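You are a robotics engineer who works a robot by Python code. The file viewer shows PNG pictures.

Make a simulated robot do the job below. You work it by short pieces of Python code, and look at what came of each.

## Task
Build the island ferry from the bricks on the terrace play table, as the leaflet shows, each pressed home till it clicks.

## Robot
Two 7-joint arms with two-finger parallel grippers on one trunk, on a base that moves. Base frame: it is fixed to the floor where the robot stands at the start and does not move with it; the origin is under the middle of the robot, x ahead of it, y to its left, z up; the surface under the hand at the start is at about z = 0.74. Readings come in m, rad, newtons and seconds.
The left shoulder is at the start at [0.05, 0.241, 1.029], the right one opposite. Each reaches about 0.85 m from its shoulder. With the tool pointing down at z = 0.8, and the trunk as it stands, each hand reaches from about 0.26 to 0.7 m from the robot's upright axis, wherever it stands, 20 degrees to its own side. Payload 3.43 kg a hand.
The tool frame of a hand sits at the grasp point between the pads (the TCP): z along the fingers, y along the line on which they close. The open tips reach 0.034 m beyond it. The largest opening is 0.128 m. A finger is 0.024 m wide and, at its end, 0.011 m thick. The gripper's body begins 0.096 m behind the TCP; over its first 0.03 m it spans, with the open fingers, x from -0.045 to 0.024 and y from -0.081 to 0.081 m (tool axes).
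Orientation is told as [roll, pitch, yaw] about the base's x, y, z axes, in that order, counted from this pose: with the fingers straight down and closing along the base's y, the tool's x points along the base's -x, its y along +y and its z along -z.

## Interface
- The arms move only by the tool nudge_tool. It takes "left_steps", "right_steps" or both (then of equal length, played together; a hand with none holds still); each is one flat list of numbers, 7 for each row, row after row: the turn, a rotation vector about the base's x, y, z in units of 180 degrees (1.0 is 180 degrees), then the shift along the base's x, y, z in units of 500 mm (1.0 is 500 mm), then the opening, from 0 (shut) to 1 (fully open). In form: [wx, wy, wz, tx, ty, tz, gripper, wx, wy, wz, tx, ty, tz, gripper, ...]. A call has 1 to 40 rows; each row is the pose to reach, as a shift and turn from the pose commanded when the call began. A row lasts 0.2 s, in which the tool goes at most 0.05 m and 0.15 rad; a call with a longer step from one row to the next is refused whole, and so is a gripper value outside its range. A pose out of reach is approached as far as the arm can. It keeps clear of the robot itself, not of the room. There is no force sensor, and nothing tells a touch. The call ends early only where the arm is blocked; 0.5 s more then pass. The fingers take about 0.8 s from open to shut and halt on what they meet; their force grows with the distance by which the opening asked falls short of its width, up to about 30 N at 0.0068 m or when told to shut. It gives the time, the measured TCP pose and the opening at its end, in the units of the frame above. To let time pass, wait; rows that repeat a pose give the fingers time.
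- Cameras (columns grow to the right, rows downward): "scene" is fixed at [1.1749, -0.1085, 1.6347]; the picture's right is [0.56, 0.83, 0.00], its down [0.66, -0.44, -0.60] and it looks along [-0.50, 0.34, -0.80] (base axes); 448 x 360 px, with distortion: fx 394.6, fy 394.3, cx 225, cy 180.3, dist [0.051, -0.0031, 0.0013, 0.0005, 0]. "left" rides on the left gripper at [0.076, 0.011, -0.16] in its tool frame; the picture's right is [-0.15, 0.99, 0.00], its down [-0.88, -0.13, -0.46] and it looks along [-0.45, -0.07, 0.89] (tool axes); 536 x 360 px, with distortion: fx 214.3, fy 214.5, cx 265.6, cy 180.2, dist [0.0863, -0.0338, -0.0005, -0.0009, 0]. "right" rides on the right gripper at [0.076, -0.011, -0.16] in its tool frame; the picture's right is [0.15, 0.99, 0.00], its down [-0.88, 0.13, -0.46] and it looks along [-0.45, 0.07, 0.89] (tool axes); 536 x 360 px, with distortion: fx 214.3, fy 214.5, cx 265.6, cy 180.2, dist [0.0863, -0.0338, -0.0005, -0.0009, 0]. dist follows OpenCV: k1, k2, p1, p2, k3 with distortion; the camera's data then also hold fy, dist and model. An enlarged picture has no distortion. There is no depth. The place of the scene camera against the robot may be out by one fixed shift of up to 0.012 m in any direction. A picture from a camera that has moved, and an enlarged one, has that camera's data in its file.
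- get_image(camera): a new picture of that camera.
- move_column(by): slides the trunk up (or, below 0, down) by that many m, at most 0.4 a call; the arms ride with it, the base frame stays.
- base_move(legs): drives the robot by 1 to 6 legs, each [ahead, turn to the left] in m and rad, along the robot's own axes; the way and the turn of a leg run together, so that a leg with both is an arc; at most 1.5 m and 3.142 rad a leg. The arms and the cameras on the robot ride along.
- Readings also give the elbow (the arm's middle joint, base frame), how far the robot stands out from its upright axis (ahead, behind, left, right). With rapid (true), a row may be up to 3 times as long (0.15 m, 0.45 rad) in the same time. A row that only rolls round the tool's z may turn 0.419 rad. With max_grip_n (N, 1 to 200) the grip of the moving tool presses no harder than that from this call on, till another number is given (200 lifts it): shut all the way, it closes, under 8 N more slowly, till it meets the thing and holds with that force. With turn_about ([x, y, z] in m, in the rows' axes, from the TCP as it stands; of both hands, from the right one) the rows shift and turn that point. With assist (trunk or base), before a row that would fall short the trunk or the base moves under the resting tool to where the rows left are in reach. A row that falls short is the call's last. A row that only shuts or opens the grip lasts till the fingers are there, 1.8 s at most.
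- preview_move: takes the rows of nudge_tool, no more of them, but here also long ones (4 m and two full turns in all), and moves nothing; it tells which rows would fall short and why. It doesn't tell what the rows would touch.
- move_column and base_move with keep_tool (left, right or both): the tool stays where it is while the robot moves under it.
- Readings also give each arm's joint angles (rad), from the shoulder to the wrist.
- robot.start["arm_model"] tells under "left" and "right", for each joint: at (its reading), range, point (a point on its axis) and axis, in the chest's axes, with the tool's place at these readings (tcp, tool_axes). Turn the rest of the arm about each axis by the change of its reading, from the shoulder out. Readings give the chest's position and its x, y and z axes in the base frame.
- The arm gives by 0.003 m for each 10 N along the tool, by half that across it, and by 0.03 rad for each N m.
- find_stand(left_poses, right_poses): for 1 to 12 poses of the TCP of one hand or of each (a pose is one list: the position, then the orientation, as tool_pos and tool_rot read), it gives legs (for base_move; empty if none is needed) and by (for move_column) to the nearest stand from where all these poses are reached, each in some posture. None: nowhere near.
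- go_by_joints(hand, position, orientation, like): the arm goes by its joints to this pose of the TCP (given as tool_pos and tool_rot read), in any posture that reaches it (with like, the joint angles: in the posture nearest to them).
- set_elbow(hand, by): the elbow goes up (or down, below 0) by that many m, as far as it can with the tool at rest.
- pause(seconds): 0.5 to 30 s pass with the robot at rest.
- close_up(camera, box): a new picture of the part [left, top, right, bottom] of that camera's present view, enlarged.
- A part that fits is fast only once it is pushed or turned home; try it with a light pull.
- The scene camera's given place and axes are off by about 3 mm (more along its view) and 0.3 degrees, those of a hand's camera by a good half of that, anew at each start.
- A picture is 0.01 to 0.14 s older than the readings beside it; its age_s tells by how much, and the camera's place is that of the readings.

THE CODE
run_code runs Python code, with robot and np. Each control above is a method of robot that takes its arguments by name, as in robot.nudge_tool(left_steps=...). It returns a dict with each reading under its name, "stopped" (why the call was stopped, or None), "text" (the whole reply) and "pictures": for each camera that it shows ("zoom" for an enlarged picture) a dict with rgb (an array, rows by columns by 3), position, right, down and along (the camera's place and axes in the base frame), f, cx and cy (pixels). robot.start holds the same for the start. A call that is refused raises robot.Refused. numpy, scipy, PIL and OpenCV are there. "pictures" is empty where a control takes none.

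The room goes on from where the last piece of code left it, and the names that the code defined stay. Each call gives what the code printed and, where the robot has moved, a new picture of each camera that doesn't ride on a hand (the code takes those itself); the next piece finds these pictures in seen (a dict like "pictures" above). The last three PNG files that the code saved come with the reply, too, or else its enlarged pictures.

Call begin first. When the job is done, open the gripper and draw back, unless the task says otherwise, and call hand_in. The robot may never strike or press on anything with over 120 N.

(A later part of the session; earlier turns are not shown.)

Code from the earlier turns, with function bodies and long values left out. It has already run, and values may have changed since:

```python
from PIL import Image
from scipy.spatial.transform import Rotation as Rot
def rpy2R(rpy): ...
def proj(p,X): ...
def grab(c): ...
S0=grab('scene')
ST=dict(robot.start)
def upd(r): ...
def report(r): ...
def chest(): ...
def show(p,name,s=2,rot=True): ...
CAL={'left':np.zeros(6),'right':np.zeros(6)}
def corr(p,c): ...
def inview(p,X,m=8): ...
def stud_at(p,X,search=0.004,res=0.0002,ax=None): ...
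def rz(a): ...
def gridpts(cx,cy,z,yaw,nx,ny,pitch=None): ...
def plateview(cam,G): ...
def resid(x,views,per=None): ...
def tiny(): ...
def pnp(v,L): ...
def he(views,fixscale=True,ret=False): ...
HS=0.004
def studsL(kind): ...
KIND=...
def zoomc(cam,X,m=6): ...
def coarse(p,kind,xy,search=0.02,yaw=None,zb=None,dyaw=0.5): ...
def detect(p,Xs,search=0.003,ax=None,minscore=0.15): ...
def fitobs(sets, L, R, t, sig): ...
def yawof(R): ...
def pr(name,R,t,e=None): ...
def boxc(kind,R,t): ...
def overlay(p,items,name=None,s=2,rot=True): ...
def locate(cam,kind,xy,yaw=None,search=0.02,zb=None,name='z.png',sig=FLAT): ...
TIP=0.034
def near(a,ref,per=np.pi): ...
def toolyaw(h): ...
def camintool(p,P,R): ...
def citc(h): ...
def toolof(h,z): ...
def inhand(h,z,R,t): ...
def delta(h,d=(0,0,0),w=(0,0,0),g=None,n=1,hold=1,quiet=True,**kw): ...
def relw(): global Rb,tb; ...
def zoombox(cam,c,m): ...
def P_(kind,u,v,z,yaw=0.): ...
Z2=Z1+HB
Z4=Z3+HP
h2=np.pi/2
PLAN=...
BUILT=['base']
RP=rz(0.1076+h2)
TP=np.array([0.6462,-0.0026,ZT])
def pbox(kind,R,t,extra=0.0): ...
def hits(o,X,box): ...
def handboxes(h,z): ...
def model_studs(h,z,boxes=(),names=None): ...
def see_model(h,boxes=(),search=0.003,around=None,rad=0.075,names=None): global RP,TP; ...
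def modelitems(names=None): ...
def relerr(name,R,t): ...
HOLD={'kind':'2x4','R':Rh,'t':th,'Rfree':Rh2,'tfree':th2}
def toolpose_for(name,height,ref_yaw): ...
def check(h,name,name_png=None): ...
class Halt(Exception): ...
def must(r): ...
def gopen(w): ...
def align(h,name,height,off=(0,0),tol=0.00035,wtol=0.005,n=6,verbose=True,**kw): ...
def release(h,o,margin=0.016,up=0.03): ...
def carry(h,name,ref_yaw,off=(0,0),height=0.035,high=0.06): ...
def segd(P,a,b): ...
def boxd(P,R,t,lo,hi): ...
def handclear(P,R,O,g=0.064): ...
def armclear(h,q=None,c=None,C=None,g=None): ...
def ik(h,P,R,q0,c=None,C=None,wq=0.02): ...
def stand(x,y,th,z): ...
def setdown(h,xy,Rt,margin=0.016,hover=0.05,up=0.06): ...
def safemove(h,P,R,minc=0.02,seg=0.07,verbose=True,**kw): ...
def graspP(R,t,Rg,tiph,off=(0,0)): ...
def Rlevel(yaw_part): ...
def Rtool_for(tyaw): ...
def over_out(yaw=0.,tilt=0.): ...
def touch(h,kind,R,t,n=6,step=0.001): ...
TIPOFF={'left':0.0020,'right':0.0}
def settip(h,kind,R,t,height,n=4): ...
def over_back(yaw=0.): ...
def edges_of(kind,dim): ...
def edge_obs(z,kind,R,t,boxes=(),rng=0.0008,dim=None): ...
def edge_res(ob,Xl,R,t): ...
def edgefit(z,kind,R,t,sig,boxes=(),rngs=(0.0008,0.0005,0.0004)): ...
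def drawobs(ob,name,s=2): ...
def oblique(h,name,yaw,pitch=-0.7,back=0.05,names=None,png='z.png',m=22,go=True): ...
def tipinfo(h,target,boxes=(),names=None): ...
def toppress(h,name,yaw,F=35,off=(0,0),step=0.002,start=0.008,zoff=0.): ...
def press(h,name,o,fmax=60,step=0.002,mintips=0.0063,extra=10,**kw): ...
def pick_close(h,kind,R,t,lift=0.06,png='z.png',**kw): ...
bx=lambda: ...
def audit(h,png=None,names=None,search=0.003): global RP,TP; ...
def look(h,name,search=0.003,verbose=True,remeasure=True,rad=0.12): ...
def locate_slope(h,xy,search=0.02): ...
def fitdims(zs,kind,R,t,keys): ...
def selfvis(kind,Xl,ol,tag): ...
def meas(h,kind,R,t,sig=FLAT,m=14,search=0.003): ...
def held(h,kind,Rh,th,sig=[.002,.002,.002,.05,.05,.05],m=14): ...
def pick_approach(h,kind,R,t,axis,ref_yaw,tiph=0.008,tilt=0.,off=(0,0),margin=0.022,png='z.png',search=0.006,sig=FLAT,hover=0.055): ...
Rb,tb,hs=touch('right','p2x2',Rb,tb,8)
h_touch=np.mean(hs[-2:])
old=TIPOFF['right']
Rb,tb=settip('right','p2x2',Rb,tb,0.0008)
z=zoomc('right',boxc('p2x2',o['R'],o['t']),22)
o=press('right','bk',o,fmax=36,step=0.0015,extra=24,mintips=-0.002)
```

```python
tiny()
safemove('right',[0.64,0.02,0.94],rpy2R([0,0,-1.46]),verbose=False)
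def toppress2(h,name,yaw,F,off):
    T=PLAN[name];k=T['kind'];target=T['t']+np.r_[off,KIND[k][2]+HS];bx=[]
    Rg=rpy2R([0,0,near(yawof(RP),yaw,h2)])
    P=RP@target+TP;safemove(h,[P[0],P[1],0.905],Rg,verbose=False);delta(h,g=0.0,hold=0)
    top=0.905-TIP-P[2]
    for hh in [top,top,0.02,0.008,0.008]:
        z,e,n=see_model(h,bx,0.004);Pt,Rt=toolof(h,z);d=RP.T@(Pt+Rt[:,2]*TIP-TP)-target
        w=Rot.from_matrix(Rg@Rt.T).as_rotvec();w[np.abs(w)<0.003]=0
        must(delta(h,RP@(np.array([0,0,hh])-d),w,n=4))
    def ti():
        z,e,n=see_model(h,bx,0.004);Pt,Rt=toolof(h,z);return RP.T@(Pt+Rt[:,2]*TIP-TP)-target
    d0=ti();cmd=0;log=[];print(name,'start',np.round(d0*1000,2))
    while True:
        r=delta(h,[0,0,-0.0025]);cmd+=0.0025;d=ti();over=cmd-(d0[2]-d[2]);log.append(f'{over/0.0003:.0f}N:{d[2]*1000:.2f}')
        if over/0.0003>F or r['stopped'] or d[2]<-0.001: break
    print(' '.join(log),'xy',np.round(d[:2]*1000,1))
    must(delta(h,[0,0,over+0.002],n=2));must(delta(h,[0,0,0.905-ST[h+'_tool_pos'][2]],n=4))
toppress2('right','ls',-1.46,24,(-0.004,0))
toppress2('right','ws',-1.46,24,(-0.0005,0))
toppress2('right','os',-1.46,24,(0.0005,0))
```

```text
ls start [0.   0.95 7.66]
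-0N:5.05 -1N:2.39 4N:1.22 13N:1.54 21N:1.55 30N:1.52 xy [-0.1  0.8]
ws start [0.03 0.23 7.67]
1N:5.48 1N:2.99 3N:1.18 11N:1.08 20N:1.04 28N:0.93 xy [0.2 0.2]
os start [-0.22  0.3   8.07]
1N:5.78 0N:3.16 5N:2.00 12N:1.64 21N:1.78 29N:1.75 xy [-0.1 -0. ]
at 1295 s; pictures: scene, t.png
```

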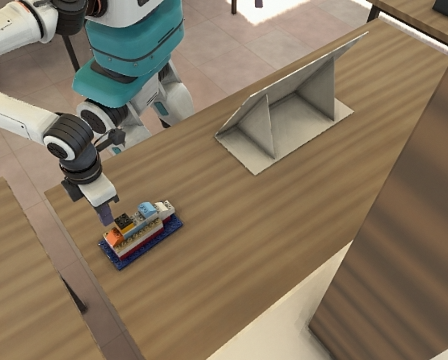

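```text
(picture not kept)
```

```python
safemove('right',[0.68,-0.02,0.93],rpy2R([0,0,-3.03]),verbose=False,g=1.0)
safemove('right',[0.71,0.0,0.87],rpy2R([0,-0.5,-3.03]))
audit('right','z.png')
z=zoomc('right',[RP@np.array([x,-0.025,zz])+TP for x in(0.0,0.095) for zz in (0.005,0.095)],3);show(z,'z1.png',2)
z=zoomc('right',[RP@np.array([x,-0.025,zz])+TP for x in(-0.085,0.0) for zz in (0.005,0.1)],3);show(z,'z2.png',2)
```

```text
right [0.7104, 0.0014, 0.8684] [-0.005, -0.503, -3.031] q [1.197, 1.066, -1.208, 1.018, -1.576, 1.984, 0.333] elbow [0.5424, -0.0882, 1.0991] clear [0.368 0.337 0.273 0.438 0.16  0.138]
base:+0.00(n17,0.03) t1:-0.05(n4,0.03) t2:-0.15(n4,0.03) ws:-0.05(n1,0.03) os:+0.22(n1,0.00) wp:-0.00(n4,0.07) ls:+0.01(n2,0.04) bk:+0.03(n4,0.05)
at 1303 s; pictures: scene, z.png, z1.png, z2.png
```

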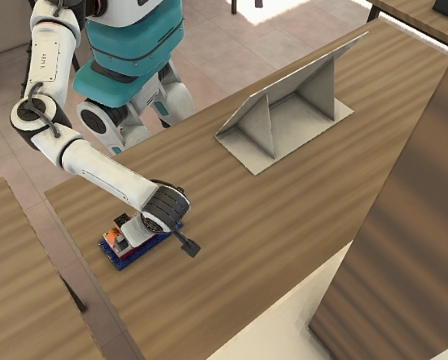

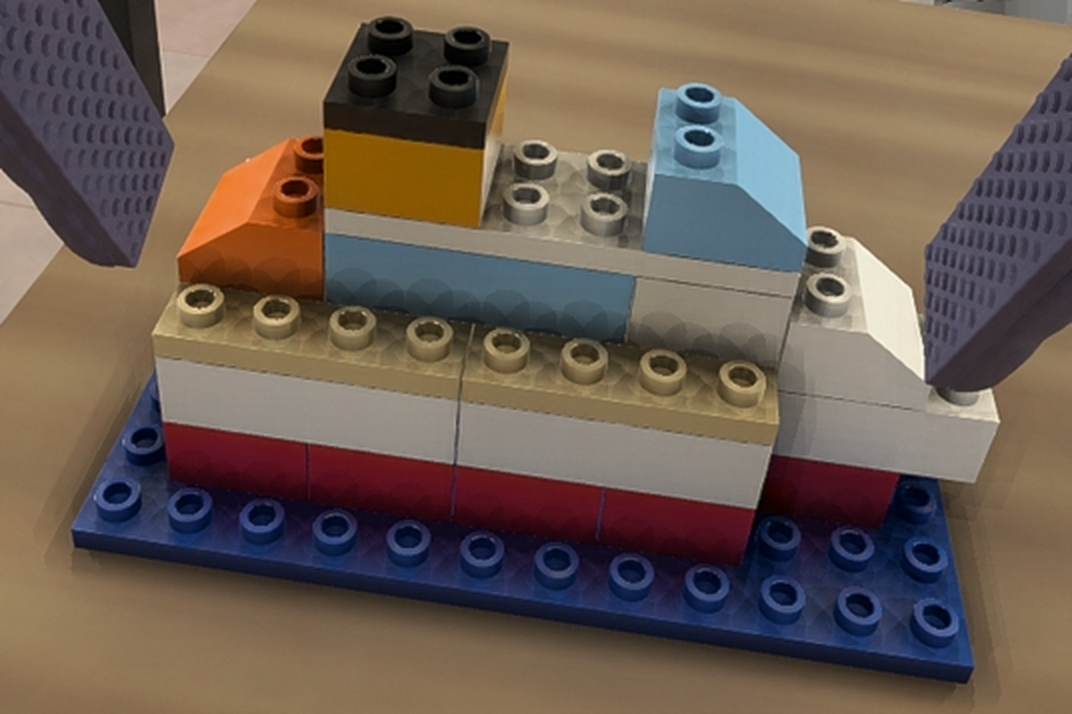

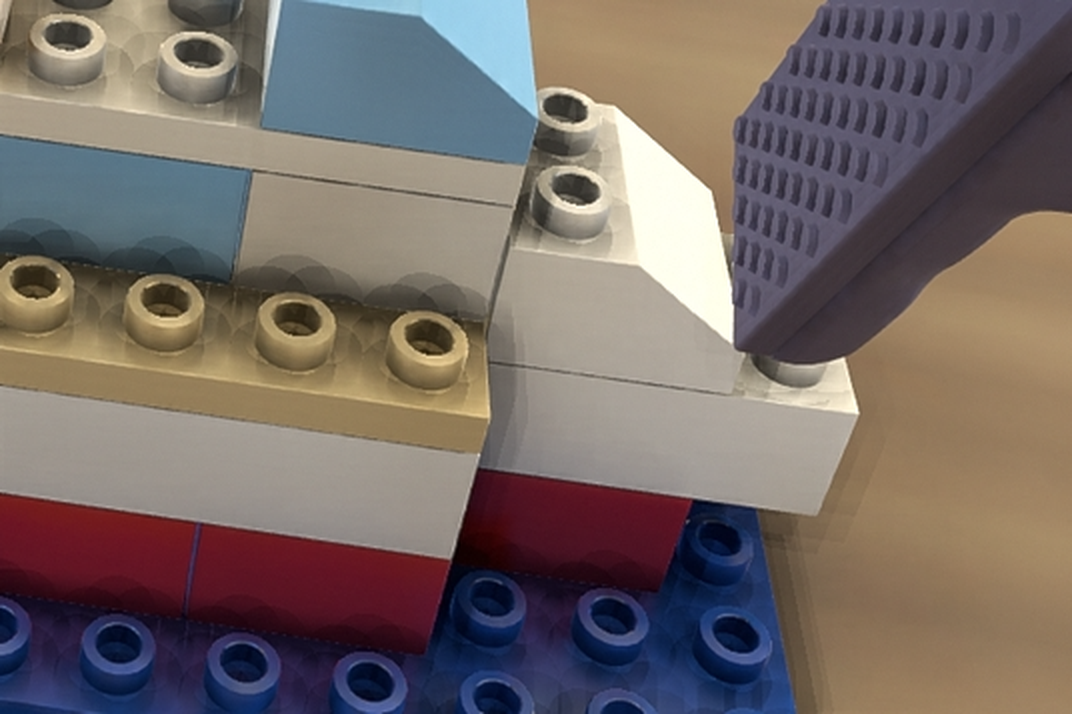

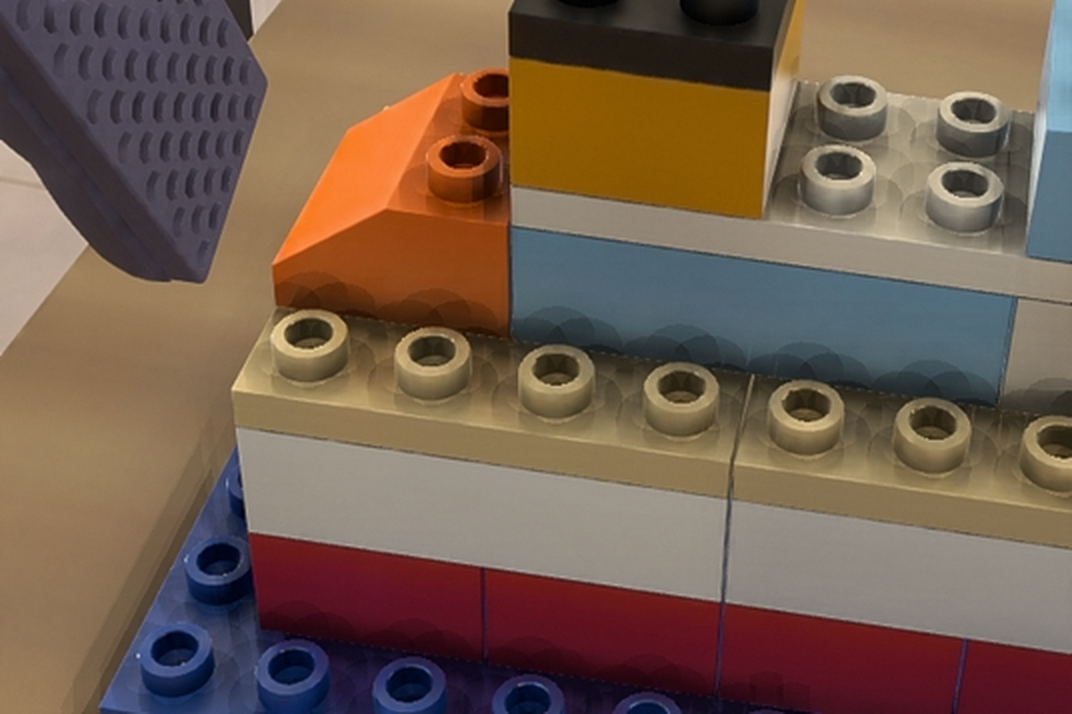

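```python
tiny()
safemove('right',[0.70,-0.06,0.92],rpy2R([0,-0.2,-3.8]),verbose=False)
safemove('right',[0.66,-0.125,0.865],rpy2R([0,-0.62,-4.6]))
z,e,n=see_model('right',[],0.005)
z=zoomc('right',[RP@np.array([-0.08,y,zz])+TP for y in(-0.034,0.034) for zz in (Z2,Z4+0.02)],2);show(z,'z1.png',2)
audit('right')
```

```text
right [0.6601, -0.1238, 0.8632] [-0.003, -0.616, 1.684] q [0.901, 1.747, -1.415, 1.223, -0.649, 1.33, 1.159] elbow [0.4008, -0.2168, 1.1765] clear [0.399 0.492 0.409 0.57  0.28  0.245]
base:+0.00(n9,0.03) t1:+0.17(n8,0.04) t2:+0.11(n4,0.02) os:+0.21(n2,0.08) ls:+0.31(n2,0.01) bk:+0.20(n4,0.05)
at 1308 s; pictures: scene, t.png, z1.png
```

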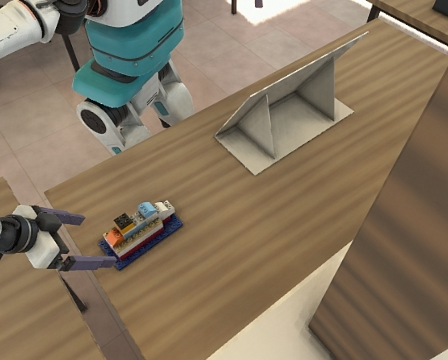

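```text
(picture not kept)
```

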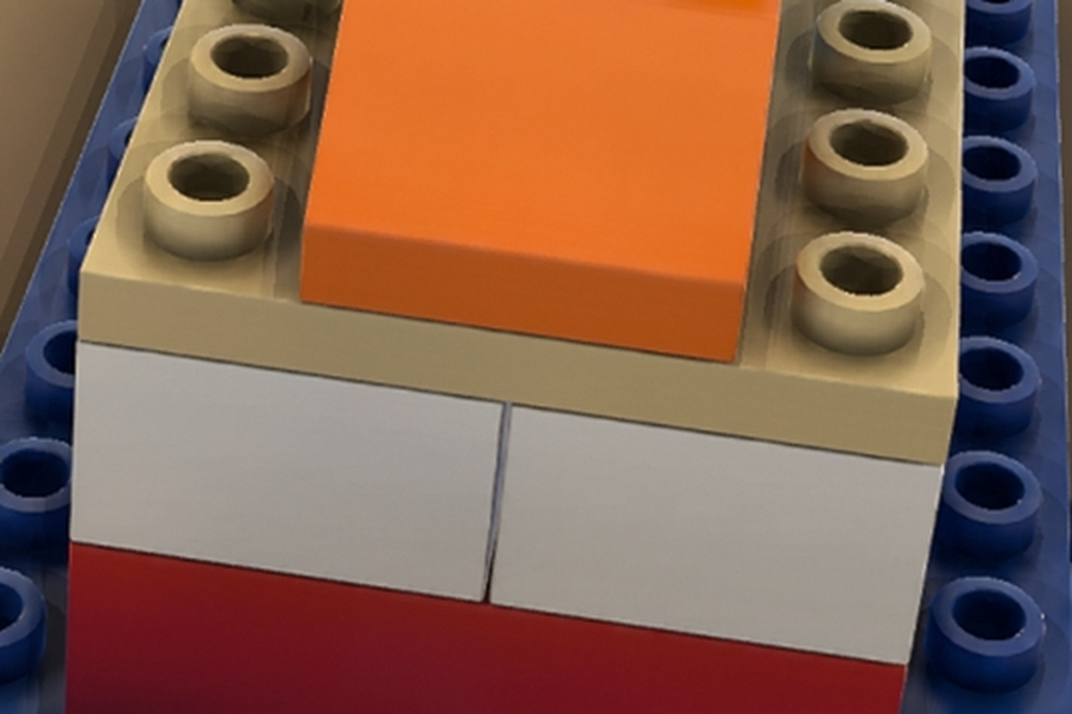

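```python
safemove('right',[0.64,-0.11,0.96],rpy2R([0,-0.2,-4.3]),verbose=False)
safemove('right',[0.60,-0.05,0.98],rpy2R([0,0,-2.6]),verbose=False)
safemove('right',[0.66,0.0,0.97],rpy2R([0,0,-1.0]),verbose=False)
safemove('right',[0.66,0.0,0.97],rpy2R([0,0,0.11]),verbose=False)
z,e,n=see_model('right',[],0.005);print('plate',TP,yawof(RP))
p=corr(grab('right'),CAL['right']);X=np.vstack([boxc(k,R,t) for k,R,t in modelitems()]);show(zoombox('right',proj(p,X),5),'z1.png',1.5)
safemove('right',[0.74,0.10,1.02],rpy2R([0,-0.5,0.5]),verbose=False)
p=corr(grab('right'),CAL['right']);show(p,'z2.png',1.5);print('green expected at',(np.array([535.5,359.5])-proj(p,[[0.92,0.785,0.755]]))*1.5)
safemove('right',[0.52,-0.08,1.02],rpy2R([0,-0.1,0.0]),verbose=False)
r=upd(robot.base_move(legs=[[-0.15,0]]));report(r)
delta('right',g=1.0,hold=0);delta('left',g=1.0,hold=0)
print(ST['right_tool_pos'],ST['left_tool_pos'],ST['right_finger_gap'],ST['left_finger_gap'])
S1=grab('scene');Image.fromarray(np.hstack([S0['rgb'],S1['rgb']])).resize((1344,540),Image.LANCZOS).save('z3.png')
```

```text
plate [ 0.645  -0.0027  0.7376] 1.6872635977344665
green expected at [[203.0282 217.7664]]
[0.3868, -0.1527, 1.0211] [0.1041, 0.6048, 0.9981] 0.1278 0.1278
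at 1333 s; pictures: scene, z1.png, z2.png, z3.png
```

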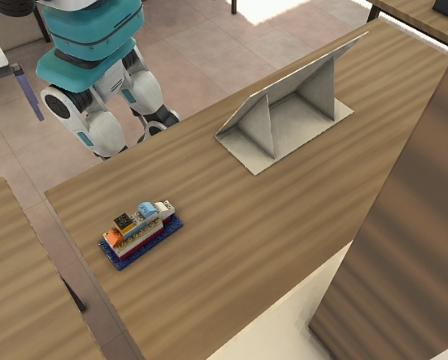

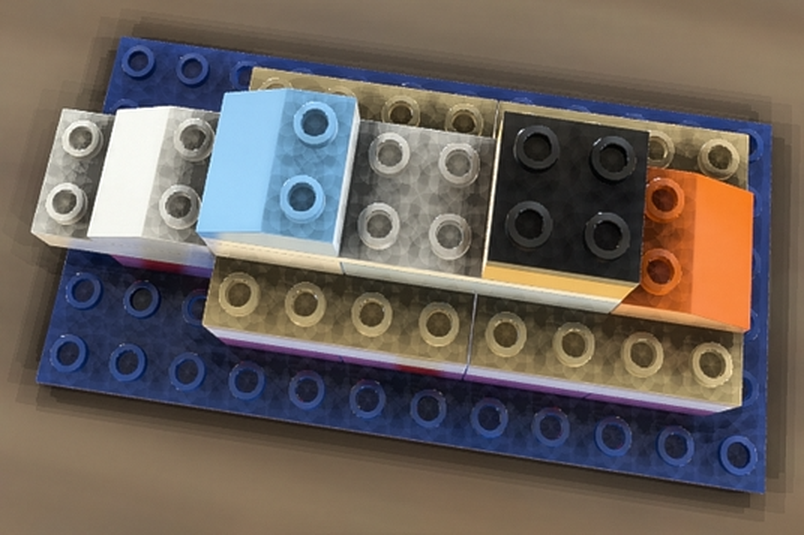

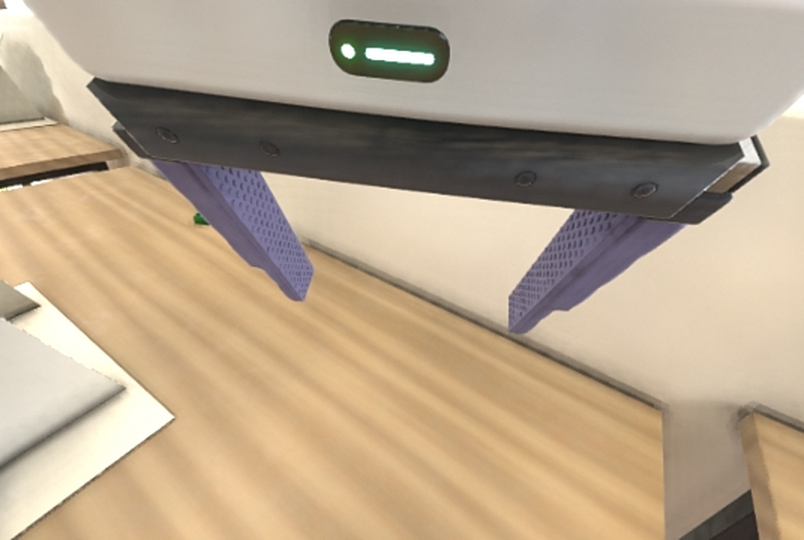

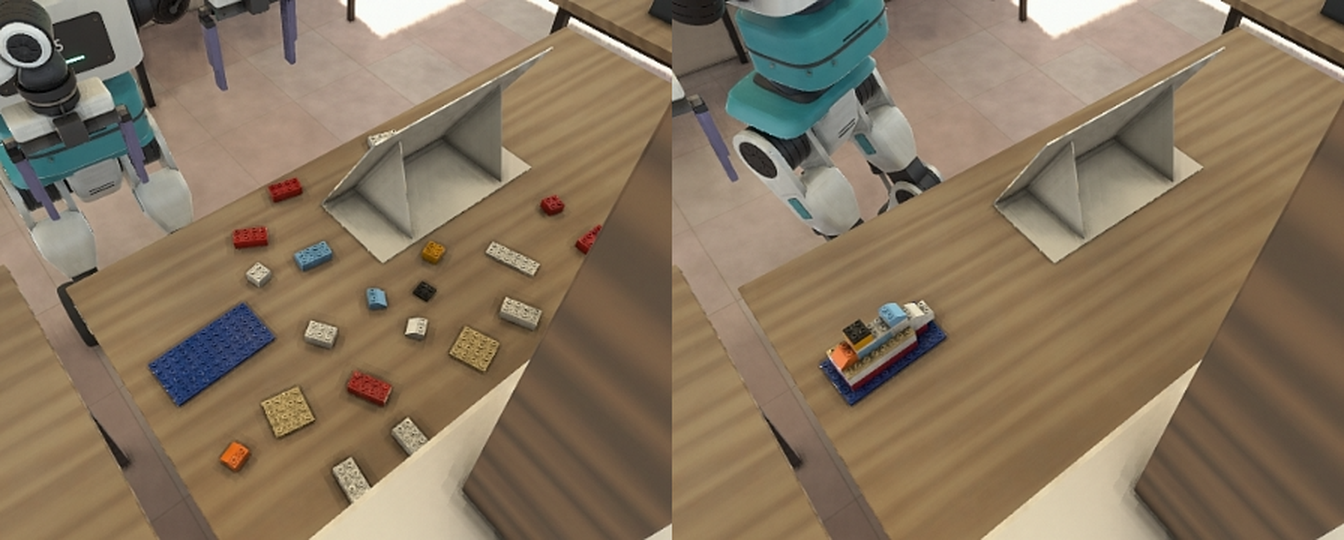

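Request:
hand_in()

```text
Handed in.
```

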